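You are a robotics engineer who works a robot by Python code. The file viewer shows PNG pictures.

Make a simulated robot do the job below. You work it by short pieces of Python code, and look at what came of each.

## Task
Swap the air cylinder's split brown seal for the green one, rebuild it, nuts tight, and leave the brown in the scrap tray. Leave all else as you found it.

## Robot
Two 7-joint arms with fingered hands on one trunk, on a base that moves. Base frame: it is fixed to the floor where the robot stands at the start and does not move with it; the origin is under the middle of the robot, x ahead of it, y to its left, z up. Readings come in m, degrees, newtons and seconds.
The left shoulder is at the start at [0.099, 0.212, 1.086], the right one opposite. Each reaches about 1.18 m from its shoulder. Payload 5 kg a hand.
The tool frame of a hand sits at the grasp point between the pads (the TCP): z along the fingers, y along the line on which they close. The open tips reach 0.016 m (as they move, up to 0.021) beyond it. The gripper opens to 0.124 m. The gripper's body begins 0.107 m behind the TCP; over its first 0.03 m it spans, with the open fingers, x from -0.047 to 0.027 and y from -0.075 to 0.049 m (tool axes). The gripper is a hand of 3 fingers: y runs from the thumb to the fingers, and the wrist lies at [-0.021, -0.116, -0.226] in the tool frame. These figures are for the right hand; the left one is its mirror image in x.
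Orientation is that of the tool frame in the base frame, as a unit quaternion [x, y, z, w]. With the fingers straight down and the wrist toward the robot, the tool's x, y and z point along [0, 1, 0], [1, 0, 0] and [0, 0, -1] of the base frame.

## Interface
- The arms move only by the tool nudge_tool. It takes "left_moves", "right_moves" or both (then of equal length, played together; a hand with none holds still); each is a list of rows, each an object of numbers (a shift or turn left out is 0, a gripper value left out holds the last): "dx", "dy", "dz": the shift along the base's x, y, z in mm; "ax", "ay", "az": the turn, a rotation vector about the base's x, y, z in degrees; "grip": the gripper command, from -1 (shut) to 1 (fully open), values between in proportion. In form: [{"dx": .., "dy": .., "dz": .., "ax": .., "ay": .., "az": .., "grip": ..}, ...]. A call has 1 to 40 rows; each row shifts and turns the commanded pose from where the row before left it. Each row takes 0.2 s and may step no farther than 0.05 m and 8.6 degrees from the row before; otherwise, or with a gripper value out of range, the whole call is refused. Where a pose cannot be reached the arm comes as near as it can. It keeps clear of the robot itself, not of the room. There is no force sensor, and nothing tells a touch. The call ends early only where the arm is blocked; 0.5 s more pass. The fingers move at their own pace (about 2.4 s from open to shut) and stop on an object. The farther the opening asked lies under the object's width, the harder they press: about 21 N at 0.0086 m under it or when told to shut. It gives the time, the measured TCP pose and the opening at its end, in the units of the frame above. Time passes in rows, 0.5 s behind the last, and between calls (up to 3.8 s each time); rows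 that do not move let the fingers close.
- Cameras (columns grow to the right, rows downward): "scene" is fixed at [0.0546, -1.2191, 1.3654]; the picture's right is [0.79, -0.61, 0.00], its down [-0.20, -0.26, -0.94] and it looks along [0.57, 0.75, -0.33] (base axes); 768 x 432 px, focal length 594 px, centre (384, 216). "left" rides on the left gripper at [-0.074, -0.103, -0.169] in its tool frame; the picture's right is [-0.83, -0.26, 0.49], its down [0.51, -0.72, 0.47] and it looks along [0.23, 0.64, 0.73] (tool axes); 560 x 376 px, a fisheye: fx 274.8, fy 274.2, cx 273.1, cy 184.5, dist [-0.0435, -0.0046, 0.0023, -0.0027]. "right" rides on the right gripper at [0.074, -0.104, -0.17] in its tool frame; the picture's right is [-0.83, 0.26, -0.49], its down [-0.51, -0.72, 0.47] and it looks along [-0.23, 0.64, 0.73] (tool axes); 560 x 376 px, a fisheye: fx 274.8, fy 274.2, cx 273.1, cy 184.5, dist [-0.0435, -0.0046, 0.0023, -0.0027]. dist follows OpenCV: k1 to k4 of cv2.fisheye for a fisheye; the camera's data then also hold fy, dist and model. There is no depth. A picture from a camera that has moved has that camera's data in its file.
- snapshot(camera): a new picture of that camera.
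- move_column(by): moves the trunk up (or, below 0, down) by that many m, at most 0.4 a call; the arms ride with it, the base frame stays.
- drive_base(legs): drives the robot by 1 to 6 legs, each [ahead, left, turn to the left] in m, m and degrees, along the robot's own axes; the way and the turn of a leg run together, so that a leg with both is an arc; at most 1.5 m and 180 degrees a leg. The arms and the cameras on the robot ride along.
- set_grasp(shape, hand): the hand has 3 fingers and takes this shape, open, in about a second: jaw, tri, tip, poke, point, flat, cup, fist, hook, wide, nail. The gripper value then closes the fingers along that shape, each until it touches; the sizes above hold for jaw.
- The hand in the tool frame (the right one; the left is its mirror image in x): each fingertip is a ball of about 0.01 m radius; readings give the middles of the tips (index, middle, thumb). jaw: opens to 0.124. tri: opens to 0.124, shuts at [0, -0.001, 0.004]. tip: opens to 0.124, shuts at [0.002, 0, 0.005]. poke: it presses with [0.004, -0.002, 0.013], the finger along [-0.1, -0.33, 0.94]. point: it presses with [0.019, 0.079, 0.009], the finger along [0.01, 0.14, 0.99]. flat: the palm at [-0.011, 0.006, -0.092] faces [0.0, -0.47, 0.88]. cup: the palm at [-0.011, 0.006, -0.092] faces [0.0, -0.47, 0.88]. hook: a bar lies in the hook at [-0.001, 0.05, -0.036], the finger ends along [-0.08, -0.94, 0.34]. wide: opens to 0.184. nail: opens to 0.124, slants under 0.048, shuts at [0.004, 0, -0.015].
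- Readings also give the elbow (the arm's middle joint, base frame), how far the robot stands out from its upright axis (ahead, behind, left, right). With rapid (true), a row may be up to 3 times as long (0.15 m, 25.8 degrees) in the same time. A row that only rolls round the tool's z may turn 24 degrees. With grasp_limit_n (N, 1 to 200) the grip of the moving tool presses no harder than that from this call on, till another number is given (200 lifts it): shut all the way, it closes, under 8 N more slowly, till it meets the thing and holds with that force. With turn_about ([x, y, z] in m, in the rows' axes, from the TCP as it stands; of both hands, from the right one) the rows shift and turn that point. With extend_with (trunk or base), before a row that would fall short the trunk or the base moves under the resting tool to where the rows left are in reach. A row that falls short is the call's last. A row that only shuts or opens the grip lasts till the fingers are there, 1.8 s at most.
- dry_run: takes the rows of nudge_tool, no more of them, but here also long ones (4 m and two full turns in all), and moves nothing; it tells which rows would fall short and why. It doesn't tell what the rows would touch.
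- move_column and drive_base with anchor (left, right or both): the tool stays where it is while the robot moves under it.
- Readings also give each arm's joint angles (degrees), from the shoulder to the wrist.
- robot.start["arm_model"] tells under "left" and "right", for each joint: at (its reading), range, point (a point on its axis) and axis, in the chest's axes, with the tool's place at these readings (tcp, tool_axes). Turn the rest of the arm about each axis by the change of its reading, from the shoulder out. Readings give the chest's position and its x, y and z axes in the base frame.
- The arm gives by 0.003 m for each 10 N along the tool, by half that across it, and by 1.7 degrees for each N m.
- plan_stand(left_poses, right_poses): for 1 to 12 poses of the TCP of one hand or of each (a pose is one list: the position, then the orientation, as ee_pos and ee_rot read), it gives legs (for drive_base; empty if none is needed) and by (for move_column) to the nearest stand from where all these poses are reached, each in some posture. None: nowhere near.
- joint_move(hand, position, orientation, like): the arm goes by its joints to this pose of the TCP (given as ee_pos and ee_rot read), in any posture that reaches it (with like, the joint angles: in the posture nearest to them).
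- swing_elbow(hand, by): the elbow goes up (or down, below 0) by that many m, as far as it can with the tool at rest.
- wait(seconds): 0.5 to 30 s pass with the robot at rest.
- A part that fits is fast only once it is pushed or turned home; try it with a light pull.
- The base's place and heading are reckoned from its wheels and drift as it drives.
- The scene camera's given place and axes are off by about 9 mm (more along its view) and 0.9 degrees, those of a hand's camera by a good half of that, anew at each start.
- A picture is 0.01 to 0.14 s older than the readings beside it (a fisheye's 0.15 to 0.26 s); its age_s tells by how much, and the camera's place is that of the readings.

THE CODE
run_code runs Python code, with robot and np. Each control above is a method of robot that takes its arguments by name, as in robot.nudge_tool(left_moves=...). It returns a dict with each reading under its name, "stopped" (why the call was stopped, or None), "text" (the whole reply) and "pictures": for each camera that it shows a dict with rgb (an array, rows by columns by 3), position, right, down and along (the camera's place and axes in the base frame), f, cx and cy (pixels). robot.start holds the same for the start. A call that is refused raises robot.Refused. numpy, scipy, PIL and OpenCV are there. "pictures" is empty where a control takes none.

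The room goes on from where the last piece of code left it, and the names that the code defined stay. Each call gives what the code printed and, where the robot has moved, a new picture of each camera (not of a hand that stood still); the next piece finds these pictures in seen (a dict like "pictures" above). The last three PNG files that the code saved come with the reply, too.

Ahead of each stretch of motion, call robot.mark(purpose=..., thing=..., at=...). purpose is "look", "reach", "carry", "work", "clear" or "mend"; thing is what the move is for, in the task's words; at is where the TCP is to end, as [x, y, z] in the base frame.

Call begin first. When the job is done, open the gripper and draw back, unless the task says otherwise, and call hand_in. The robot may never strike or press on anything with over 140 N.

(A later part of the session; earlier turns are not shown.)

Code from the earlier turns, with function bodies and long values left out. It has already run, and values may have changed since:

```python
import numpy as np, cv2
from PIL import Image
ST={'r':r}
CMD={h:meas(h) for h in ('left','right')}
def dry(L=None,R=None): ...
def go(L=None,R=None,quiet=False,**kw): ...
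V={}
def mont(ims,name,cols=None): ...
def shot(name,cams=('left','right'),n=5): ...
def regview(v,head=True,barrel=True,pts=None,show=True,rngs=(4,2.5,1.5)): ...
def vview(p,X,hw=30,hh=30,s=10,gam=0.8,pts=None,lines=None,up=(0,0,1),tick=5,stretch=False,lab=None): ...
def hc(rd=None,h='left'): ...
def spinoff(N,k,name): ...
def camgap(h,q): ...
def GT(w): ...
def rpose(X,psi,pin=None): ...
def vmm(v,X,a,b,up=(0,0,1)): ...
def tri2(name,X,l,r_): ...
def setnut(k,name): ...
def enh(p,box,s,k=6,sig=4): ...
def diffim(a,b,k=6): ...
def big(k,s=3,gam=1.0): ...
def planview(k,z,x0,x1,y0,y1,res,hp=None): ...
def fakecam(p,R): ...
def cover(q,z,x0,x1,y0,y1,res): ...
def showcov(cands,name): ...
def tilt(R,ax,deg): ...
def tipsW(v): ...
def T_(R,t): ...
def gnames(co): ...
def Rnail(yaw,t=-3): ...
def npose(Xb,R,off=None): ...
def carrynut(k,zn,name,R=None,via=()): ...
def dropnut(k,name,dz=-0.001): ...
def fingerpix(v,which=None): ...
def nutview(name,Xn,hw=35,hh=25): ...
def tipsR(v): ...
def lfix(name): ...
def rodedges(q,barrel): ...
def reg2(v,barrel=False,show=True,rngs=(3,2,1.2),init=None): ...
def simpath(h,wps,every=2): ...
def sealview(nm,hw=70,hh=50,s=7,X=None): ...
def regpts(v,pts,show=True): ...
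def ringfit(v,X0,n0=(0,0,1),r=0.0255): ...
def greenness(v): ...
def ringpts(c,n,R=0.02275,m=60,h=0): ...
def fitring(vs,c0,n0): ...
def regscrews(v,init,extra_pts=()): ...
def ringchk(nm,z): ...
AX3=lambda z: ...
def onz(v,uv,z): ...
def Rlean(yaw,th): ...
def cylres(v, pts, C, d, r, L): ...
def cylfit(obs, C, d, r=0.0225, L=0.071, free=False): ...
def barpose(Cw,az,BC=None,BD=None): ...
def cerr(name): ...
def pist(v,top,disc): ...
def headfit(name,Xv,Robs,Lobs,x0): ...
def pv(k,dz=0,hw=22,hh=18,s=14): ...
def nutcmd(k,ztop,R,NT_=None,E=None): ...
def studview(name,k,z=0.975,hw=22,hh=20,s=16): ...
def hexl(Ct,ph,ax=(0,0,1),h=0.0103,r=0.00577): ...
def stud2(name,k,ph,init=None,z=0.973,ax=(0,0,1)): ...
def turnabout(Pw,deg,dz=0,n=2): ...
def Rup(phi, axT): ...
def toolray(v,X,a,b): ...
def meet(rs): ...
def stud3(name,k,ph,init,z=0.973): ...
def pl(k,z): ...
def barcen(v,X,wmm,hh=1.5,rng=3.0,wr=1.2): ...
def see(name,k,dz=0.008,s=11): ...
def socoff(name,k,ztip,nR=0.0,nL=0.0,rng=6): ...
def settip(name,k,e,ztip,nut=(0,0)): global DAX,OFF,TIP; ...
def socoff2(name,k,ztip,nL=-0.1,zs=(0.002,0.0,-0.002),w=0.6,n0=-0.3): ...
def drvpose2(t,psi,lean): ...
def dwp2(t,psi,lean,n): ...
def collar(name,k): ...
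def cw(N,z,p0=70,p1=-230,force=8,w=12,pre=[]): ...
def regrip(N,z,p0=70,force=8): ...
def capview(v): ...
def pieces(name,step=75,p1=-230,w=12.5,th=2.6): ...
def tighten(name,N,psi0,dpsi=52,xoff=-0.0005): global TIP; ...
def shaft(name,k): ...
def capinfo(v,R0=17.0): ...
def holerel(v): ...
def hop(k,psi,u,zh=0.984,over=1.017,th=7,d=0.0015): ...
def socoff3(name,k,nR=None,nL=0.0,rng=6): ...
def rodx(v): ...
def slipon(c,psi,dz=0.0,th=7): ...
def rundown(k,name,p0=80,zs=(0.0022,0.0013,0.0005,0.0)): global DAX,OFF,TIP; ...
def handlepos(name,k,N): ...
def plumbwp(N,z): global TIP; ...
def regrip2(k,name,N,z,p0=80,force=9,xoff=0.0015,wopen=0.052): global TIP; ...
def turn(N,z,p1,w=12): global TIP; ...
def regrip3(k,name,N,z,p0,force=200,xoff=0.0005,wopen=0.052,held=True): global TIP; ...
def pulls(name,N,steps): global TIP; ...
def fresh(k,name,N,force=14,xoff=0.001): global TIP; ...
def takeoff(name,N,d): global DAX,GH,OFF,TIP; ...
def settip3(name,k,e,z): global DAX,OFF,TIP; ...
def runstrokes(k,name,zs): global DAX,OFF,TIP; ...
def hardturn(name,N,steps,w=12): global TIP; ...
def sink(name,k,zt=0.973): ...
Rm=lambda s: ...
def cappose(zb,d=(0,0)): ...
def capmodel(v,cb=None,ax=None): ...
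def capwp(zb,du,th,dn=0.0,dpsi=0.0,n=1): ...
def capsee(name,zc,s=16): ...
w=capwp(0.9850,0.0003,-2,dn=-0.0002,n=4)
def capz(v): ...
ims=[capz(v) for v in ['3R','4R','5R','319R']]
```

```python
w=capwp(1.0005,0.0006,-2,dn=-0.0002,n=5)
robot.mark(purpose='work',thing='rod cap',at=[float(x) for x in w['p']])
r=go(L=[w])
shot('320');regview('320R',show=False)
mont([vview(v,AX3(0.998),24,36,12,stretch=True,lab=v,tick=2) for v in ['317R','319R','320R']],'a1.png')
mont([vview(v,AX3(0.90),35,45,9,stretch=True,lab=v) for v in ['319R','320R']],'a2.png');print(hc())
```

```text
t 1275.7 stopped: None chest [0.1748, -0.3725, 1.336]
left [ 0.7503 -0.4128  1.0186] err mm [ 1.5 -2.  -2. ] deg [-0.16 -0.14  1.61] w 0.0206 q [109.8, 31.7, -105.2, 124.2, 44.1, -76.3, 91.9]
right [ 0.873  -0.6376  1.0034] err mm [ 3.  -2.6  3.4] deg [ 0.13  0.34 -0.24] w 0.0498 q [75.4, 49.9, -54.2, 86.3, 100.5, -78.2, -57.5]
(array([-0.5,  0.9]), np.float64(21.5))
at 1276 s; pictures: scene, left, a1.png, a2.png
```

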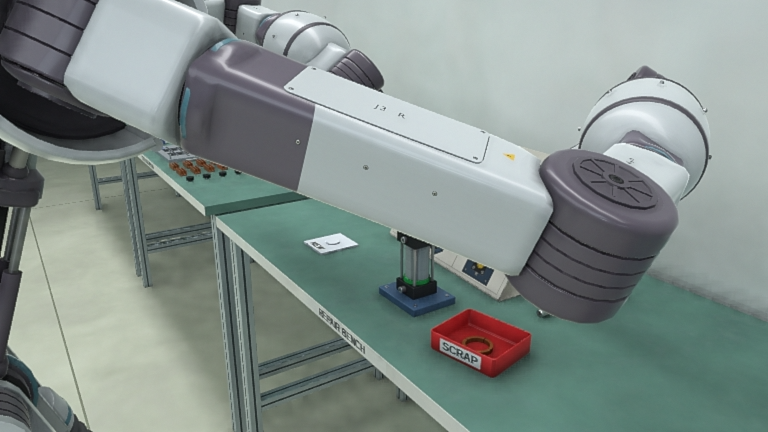

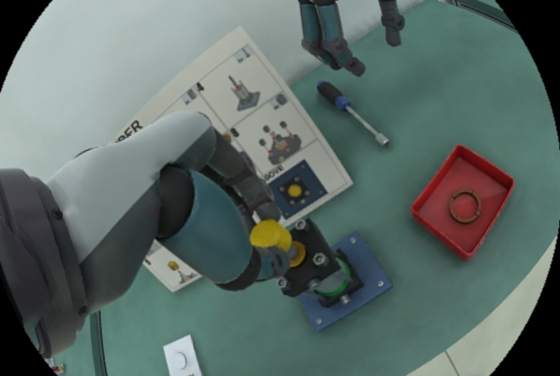

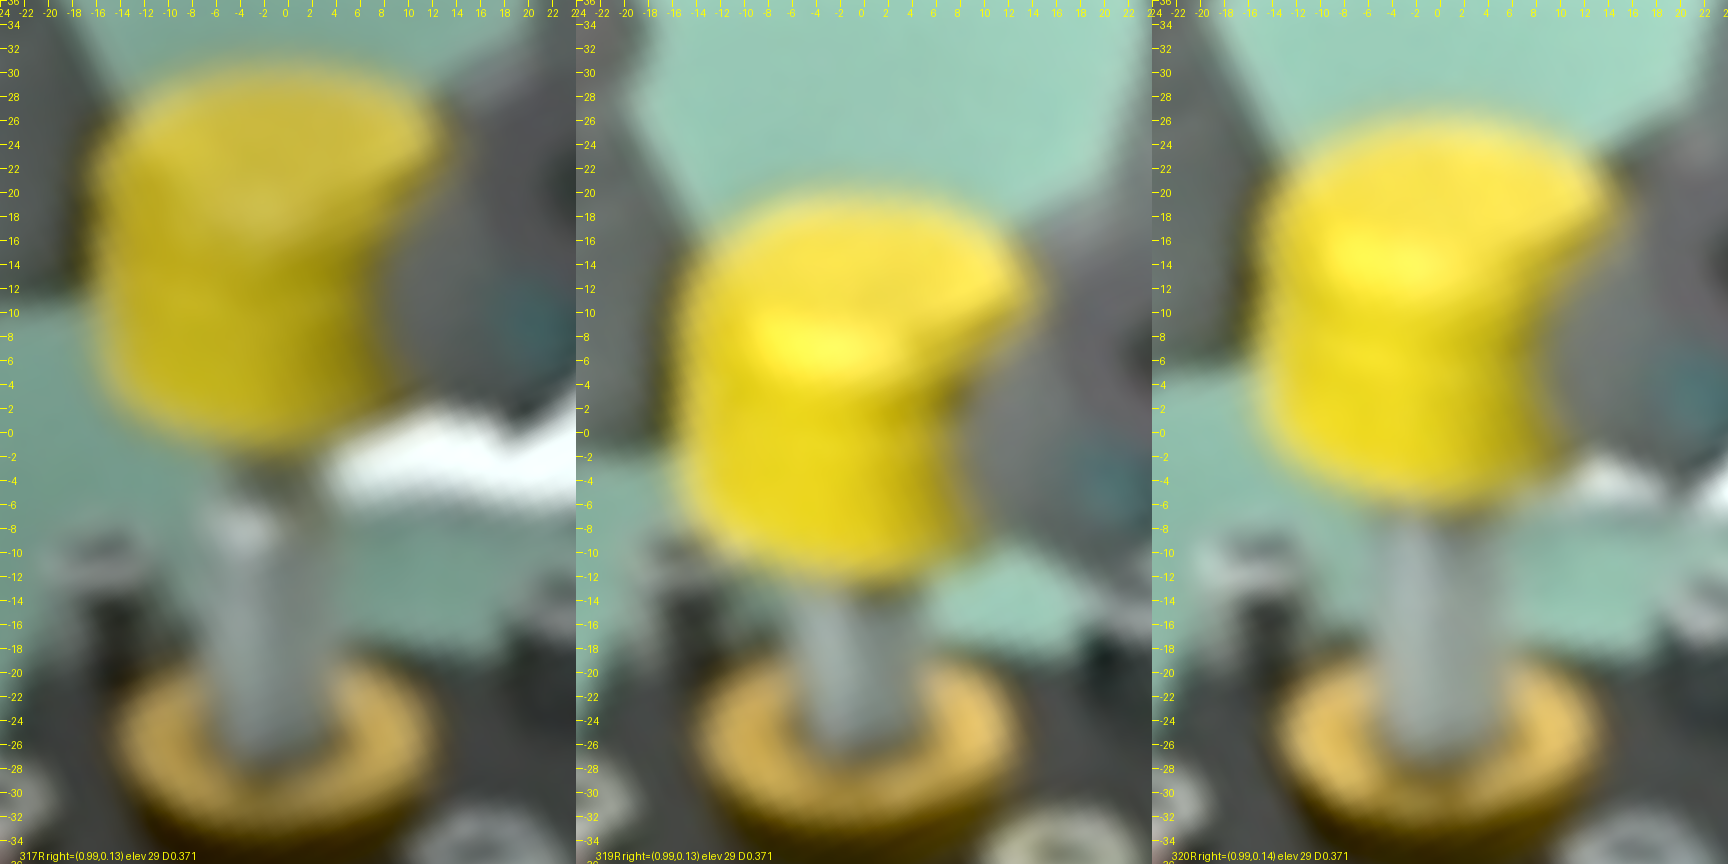

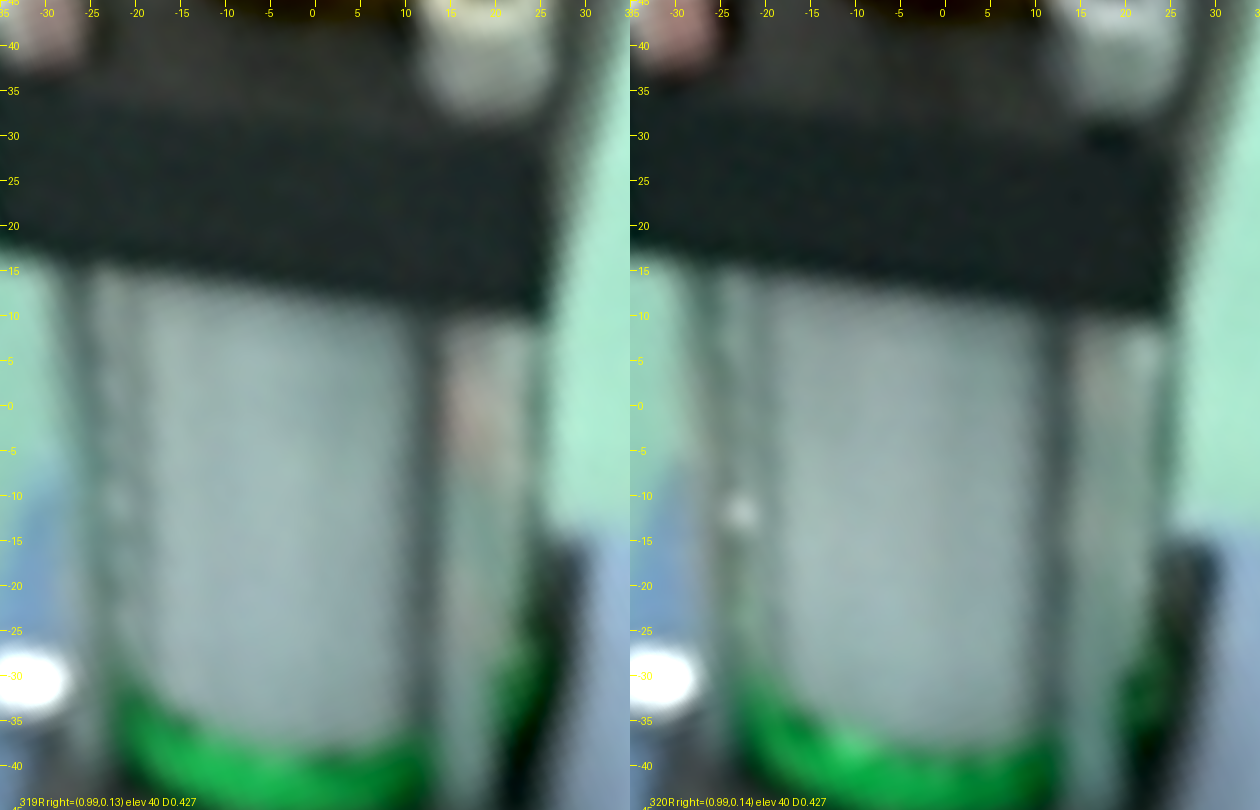

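```python
w=capwp(1.0075,0.0,-2,dn=0.0006,n=3)
r=go(L=[w])
shot('321');regview('321R',show=False)
mont([vview(v,AX3(0.998),24,36,12,stretch=True,lab=v,tick=2) for v in ['317R','320R','321R']],'a1.png');print(hc())
```

```text
t 1276.9 stopped: None chest [0.1748, -0.3724, 1.336]
left [ 0.7479 -0.4129  1.0253] err mm [-0.1 -2.7 -2.3] deg [-0.16 -0.14  1.61] w 0.0196 q [110.1, 31.9, -104.7, 124.6, 44.7, -76.7, 91.8]
right [ 0.8729 -0.6375  1.0031] err mm [ 2.9 -2.5  3.1] deg [ 0.13  0.34 -0.24] w 0.0498 q [75.4, 49.9, -54.2, 86.3, 100.5, -78.2, -57.5]
(array([1.3, 0.4]), np.float64(22.0))
at 1277 s; pictures: scene, left, a1.png
```

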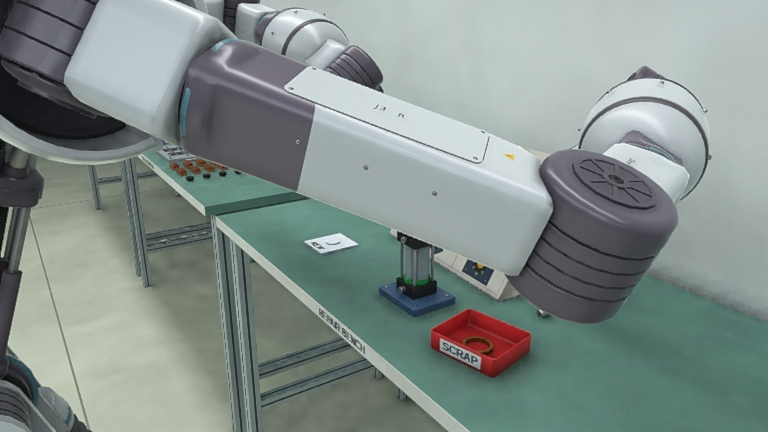

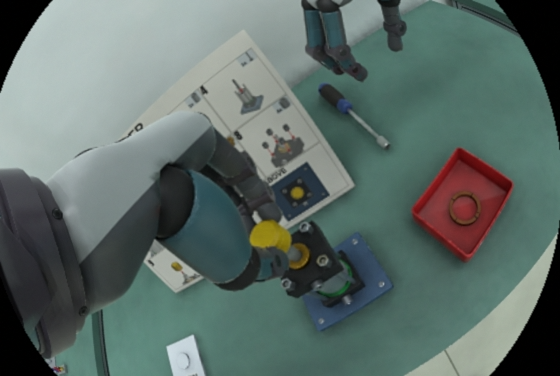

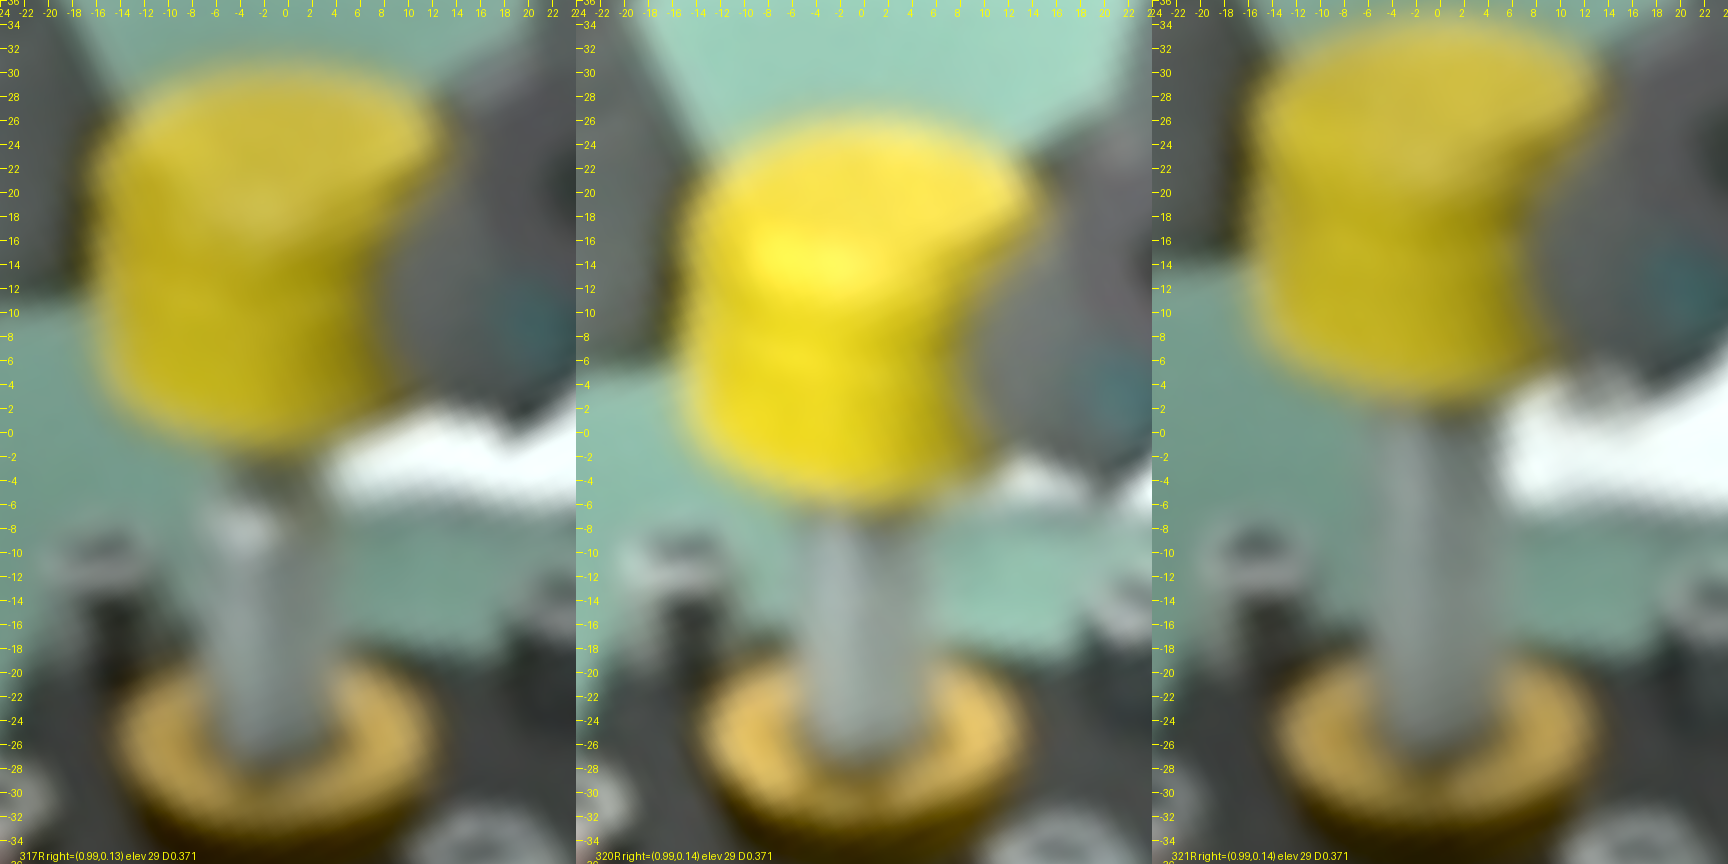

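```python
w=capwp(0.9855,0.0002,-2,dn=0.0002,n=7)
robot.mark(purpose='work',thing='rod cap',at=[float(x) for x in w['p']])
r=go(L=[w]);print(hc())
shot('322',cams=('right',));im0=capz('322R')
wo=capwp(0.9895,0.0002,-2,dn=0.0002,n=2);wo['g']=-0.4
wo2=capwp(0.9895,0.0002,-2,dn=0.0002,n=1);wo2['g']=0.1
end=wo['p']+np.array([-0.05,0.06,0.13])
robot.mark(purpose='clear',thing='rod cap',at=[float(x) for x in end])
r=go(L=[wo,wo2])
print(ST['r']['left_fingertips'])
shot('323');mont([im0,capz('323R'),capz('4R')],'a1.png')
```

```text
t 1278.6 stopped: None chest [0.1732, -0.3737, 1.3347]
left [ 0.7487 -0.4122  1.0078] err mm [ 0.4 -1.7  2.2] deg [-0.16 -0.14  1.61] w 0.0193 q [109.3, 31.6, -106.1, 124.2, 42.9, -75.9, 92.7]
right [ 0.8709 -0.6375  1.0034] err mm [ 0.9 -2.5  3.4] deg [ 0.13  0.34 -0.24] w 0.0498 q [75.5, 50.0, -54.2, 86.3, 100.5, -78.3, -57.4]
(array([-0.5,  0.2]), np.float64(21.4))
322R top edge y 17.38 z 1.0128 | bottom edge y -13.44 z 0.9930
t 1280.4 stopped: None chest [0.1735, -0.3734, 1.334]
left [ 0.7476 -0.4126  1.0074] err mm [-0.7 -2.1 -2.2] deg [-0.05  0.09  1.61] w 0.0676 q [109.4, 31.6, -106.0, 124.3, 43.1, -76.0, 92.6]
right [ 0.8729 -0.6376  1.0021] err mm [ 2.9 -2.6  2.1] deg [ 0.13  0.34 -0.24] w 0.0498 q [75.6, 50.0, -54.2, 86.4, 100.5, -78.3, -57.4]
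[[-0.0093, 0.0445, 0.0048], [0.0157, 0.0429, 0.0048], [-0.0006, -0.0442, 0.0041]]
323R top edge y 17.68 z 1.0131 | bottom edge y -13.39 z 0.9930
4R top edge y 17.75 z 1.0120 | bottom edge y -15.31 z 0.9925
at 1280 s; pictures: scene, left, a1.png
```

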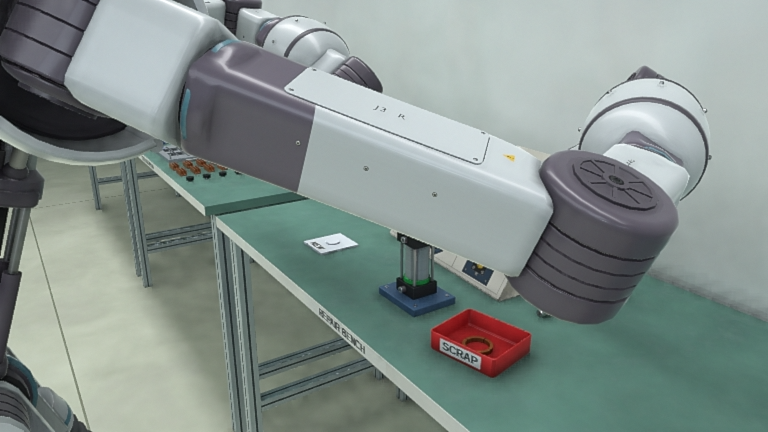

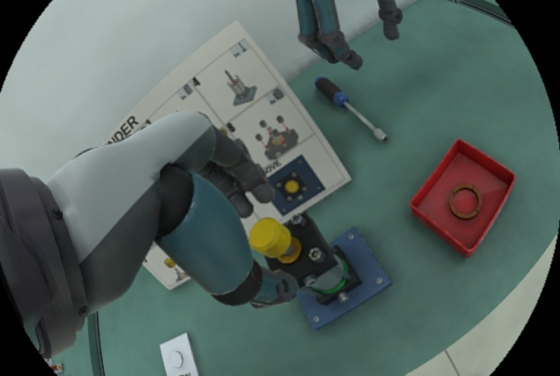

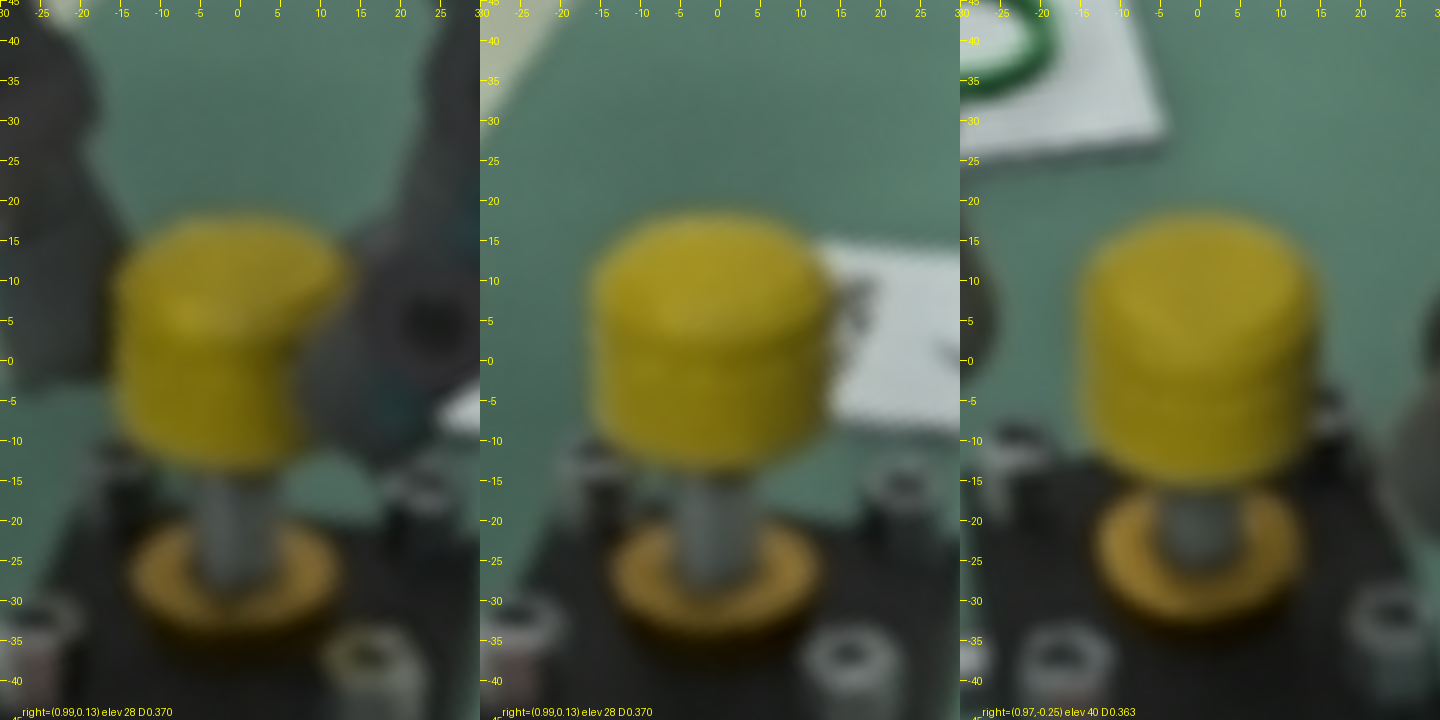

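```python
pl=CMD['left'][0];pr=CMD['right'][0]
Lw=[dict(p=pl+[0,0,0.05],g=0.5,n=2),dict(p=pl+[-0.03,0.04,0.11],g=1,n=2),dict(p=pl+[-0.08,0.12,0.15],g=1,n=3)]
Rw=[dict(p=pr+[-0.01,0,0.05],g=0.3,n=2),dict(p=pr+[-0.04,-0.005,0.11],g=0.8,n=2),dict(p=pr+[-0.10,-0.01,0.16],g=1,n=3)]
print(dry(L=Lw,R=Rw))
robot.mark(purpose='clear',thing='air cylinder',at=[float(x) for x in Lw[-1]['p']])
r=go(L=Lw,R=Rw)
shot('324',cams=('left','right','scene'),n=8)
```

```text
7 rows: every row is in reach
left fingertips at the last pose, as now bent (base frame): [[0.711, -0.308, 1.154], [0.713, -0.283, 1.154], [0.625, -0.283, 1.153]]
right fingertips at the last pose, as now bent (base frame): [[0.767, -0.612, 1.157], [0.791, -0.614, 1.157], [0.769, -0.683, 1.159]]
every row is in reach
left fingertips at the last pose, as now bent (base frame): [[0.711, -0.308, 1.154], [0.713, -0.283, 1.154], [0.625, -0.283, 1.153]]
right fingertips at the last pose, as now bent (base frame): [[0.767, -0.612, 1.157], [0.791, -0.614, 1.157], [0.769, -0.683, 1.159]]
t 1283.1 stopped: None chest [0.1736, -0.3736, 1.3345]
left [ 0.6669 -0.2894  1.1577] err mm [-1.4  1.1 -1.9] deg [-0.05  0.09  1.61] w 0.1179 q [123.3, 51.5, -98.7, 141.8, 60.7, -79.6, 84.2]
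right [ 0.7699 -0.6466  1.1632] err mm [-0.1 -1.6  3.2] deg [-0.1   0.35 -0.24] w 0.1159 q [80.9, 60.8, -48.5, 104.8, 108.6, -84.2, -43.5]
at 1289 s; pictures: scene, right, left
```

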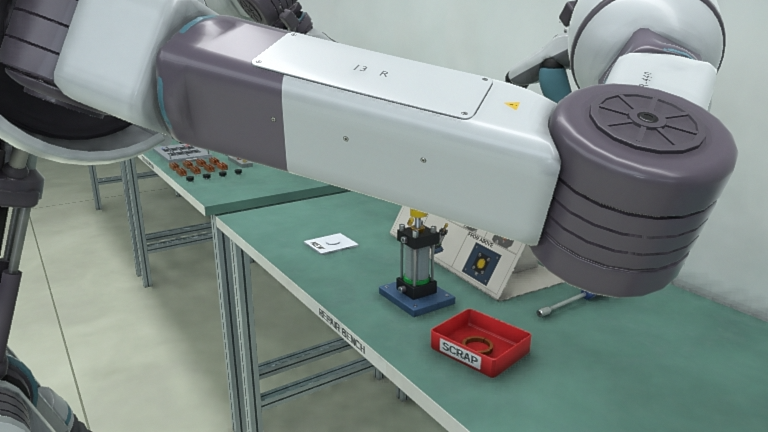

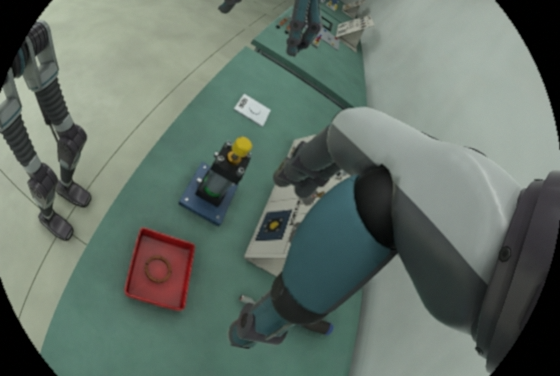

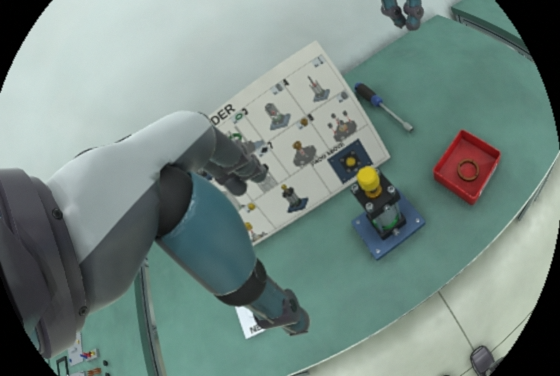

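```python
def crop(v,box,s):
    a=np.clip(V[v]['rgb'],0,255).astype(np.uint8);return Image.fromarray(a).crop(box).resize(((box[2]-box[0])*s,(box[3]-box[1])*s),Image.BICUBIC)
mont([crop(v,(385,195,455,320),8) for v in ['0S','1S','324S']],'a1.png')
mont([crop(v,(290,185,650,390),3) for v in ['1S','324S']],'a2.png',1)
for v in ['0S','1S','324S']:
    a=V[v]['rgb'].astype(float);c=a[205:228,412:422].mean(1);yl=(c[:,0]+c[:,1])/2-c[:,2];print(v,np.round(yl).astype(int))
mont([vview('324L',AX3(0.93),70,100,4,lab='324L'),vview('324R',AX3(0.93),70,100,4,lab='324R'),vview('323L',AX3(0.93),70,100,4,lab='323L')],'a3.png')
```

```text
0S [ 90  98 105 109 109 109 111 109 106 103  98  81  49  15  -4  -9  -8  -8
  -7  -6  -4  -1   5]
1S [159 161 155 148 144 144 144 142 140 138 130 107  68  32  14   9   6   3
   0   1   4  10  19]
324S [ -2  -1   1   9  28  57  87 107 116 117 110  89  57  27  13   9   6   2
   0   0   4  10  20]
at 1289 s; pictures: a1.png, a2.png, a3.png
```

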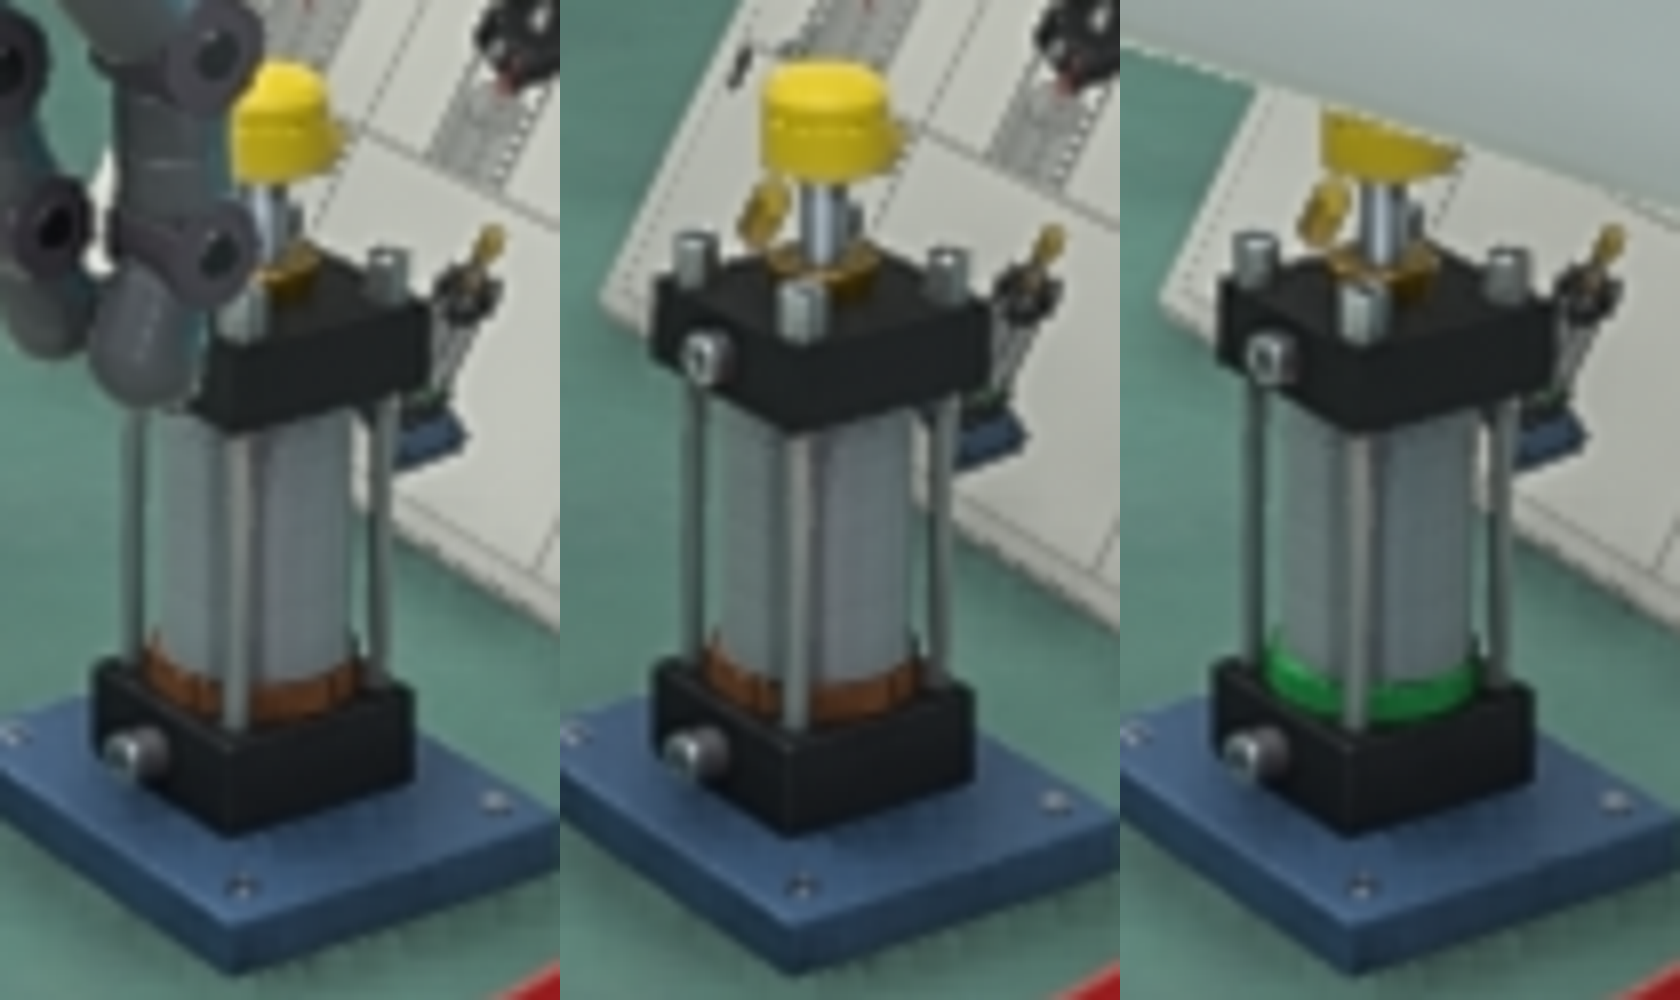

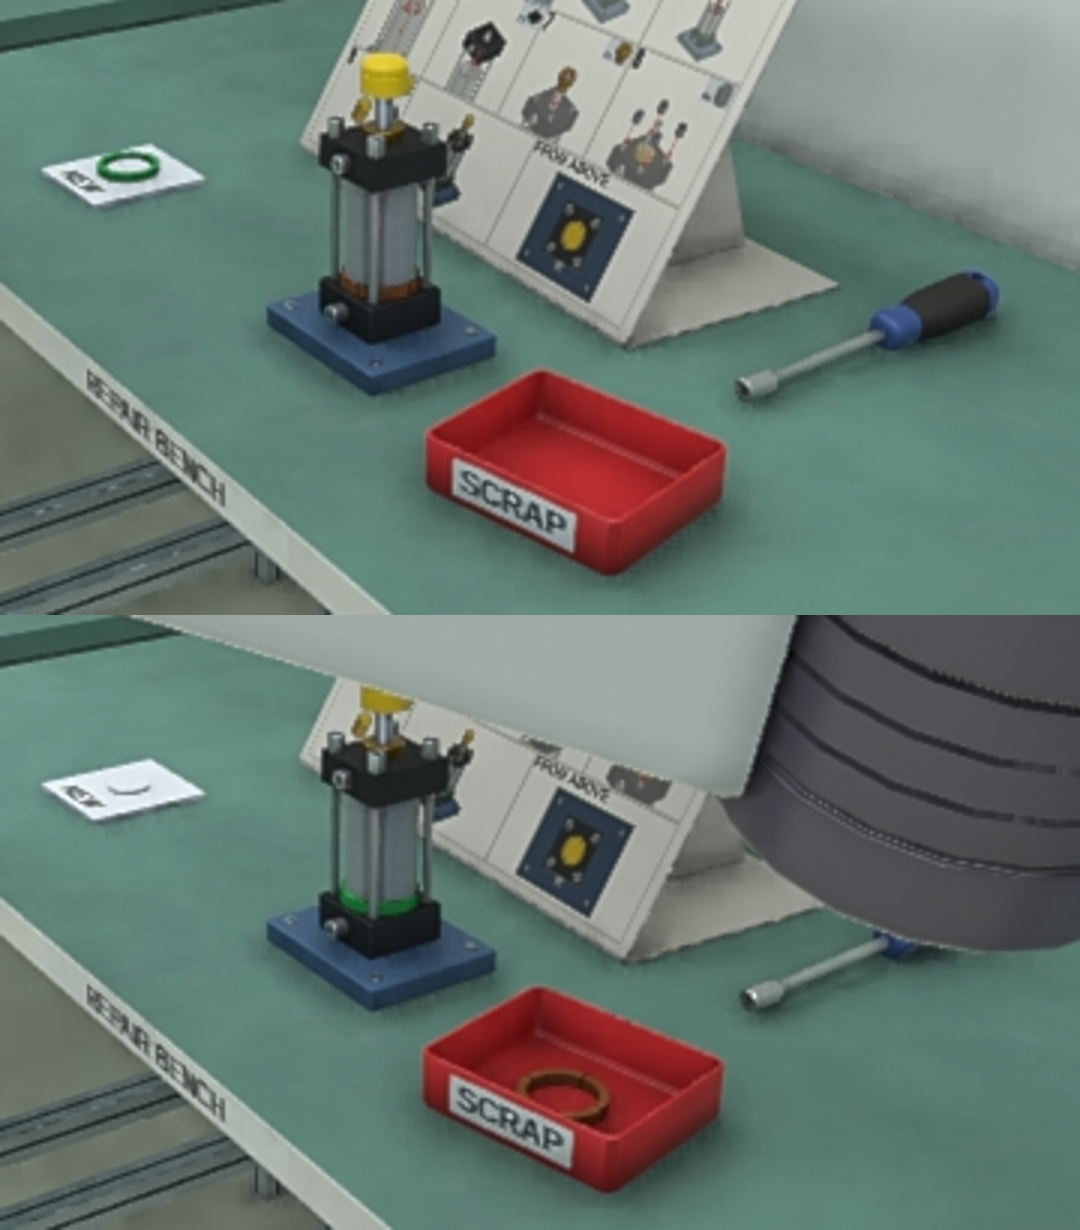

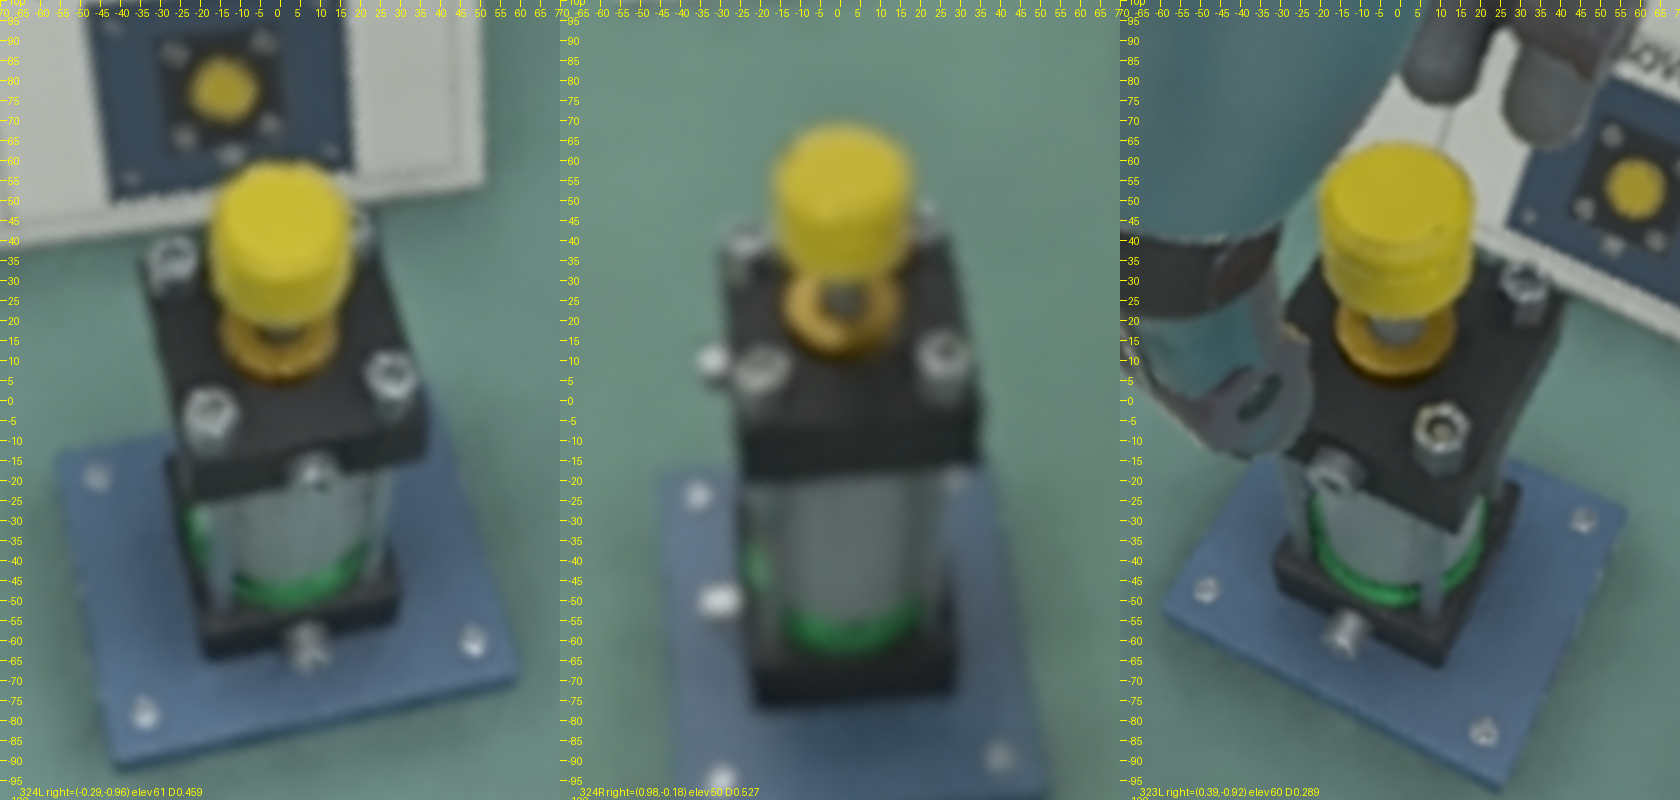

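Request:
hand_in()

```text
Handed in.
```

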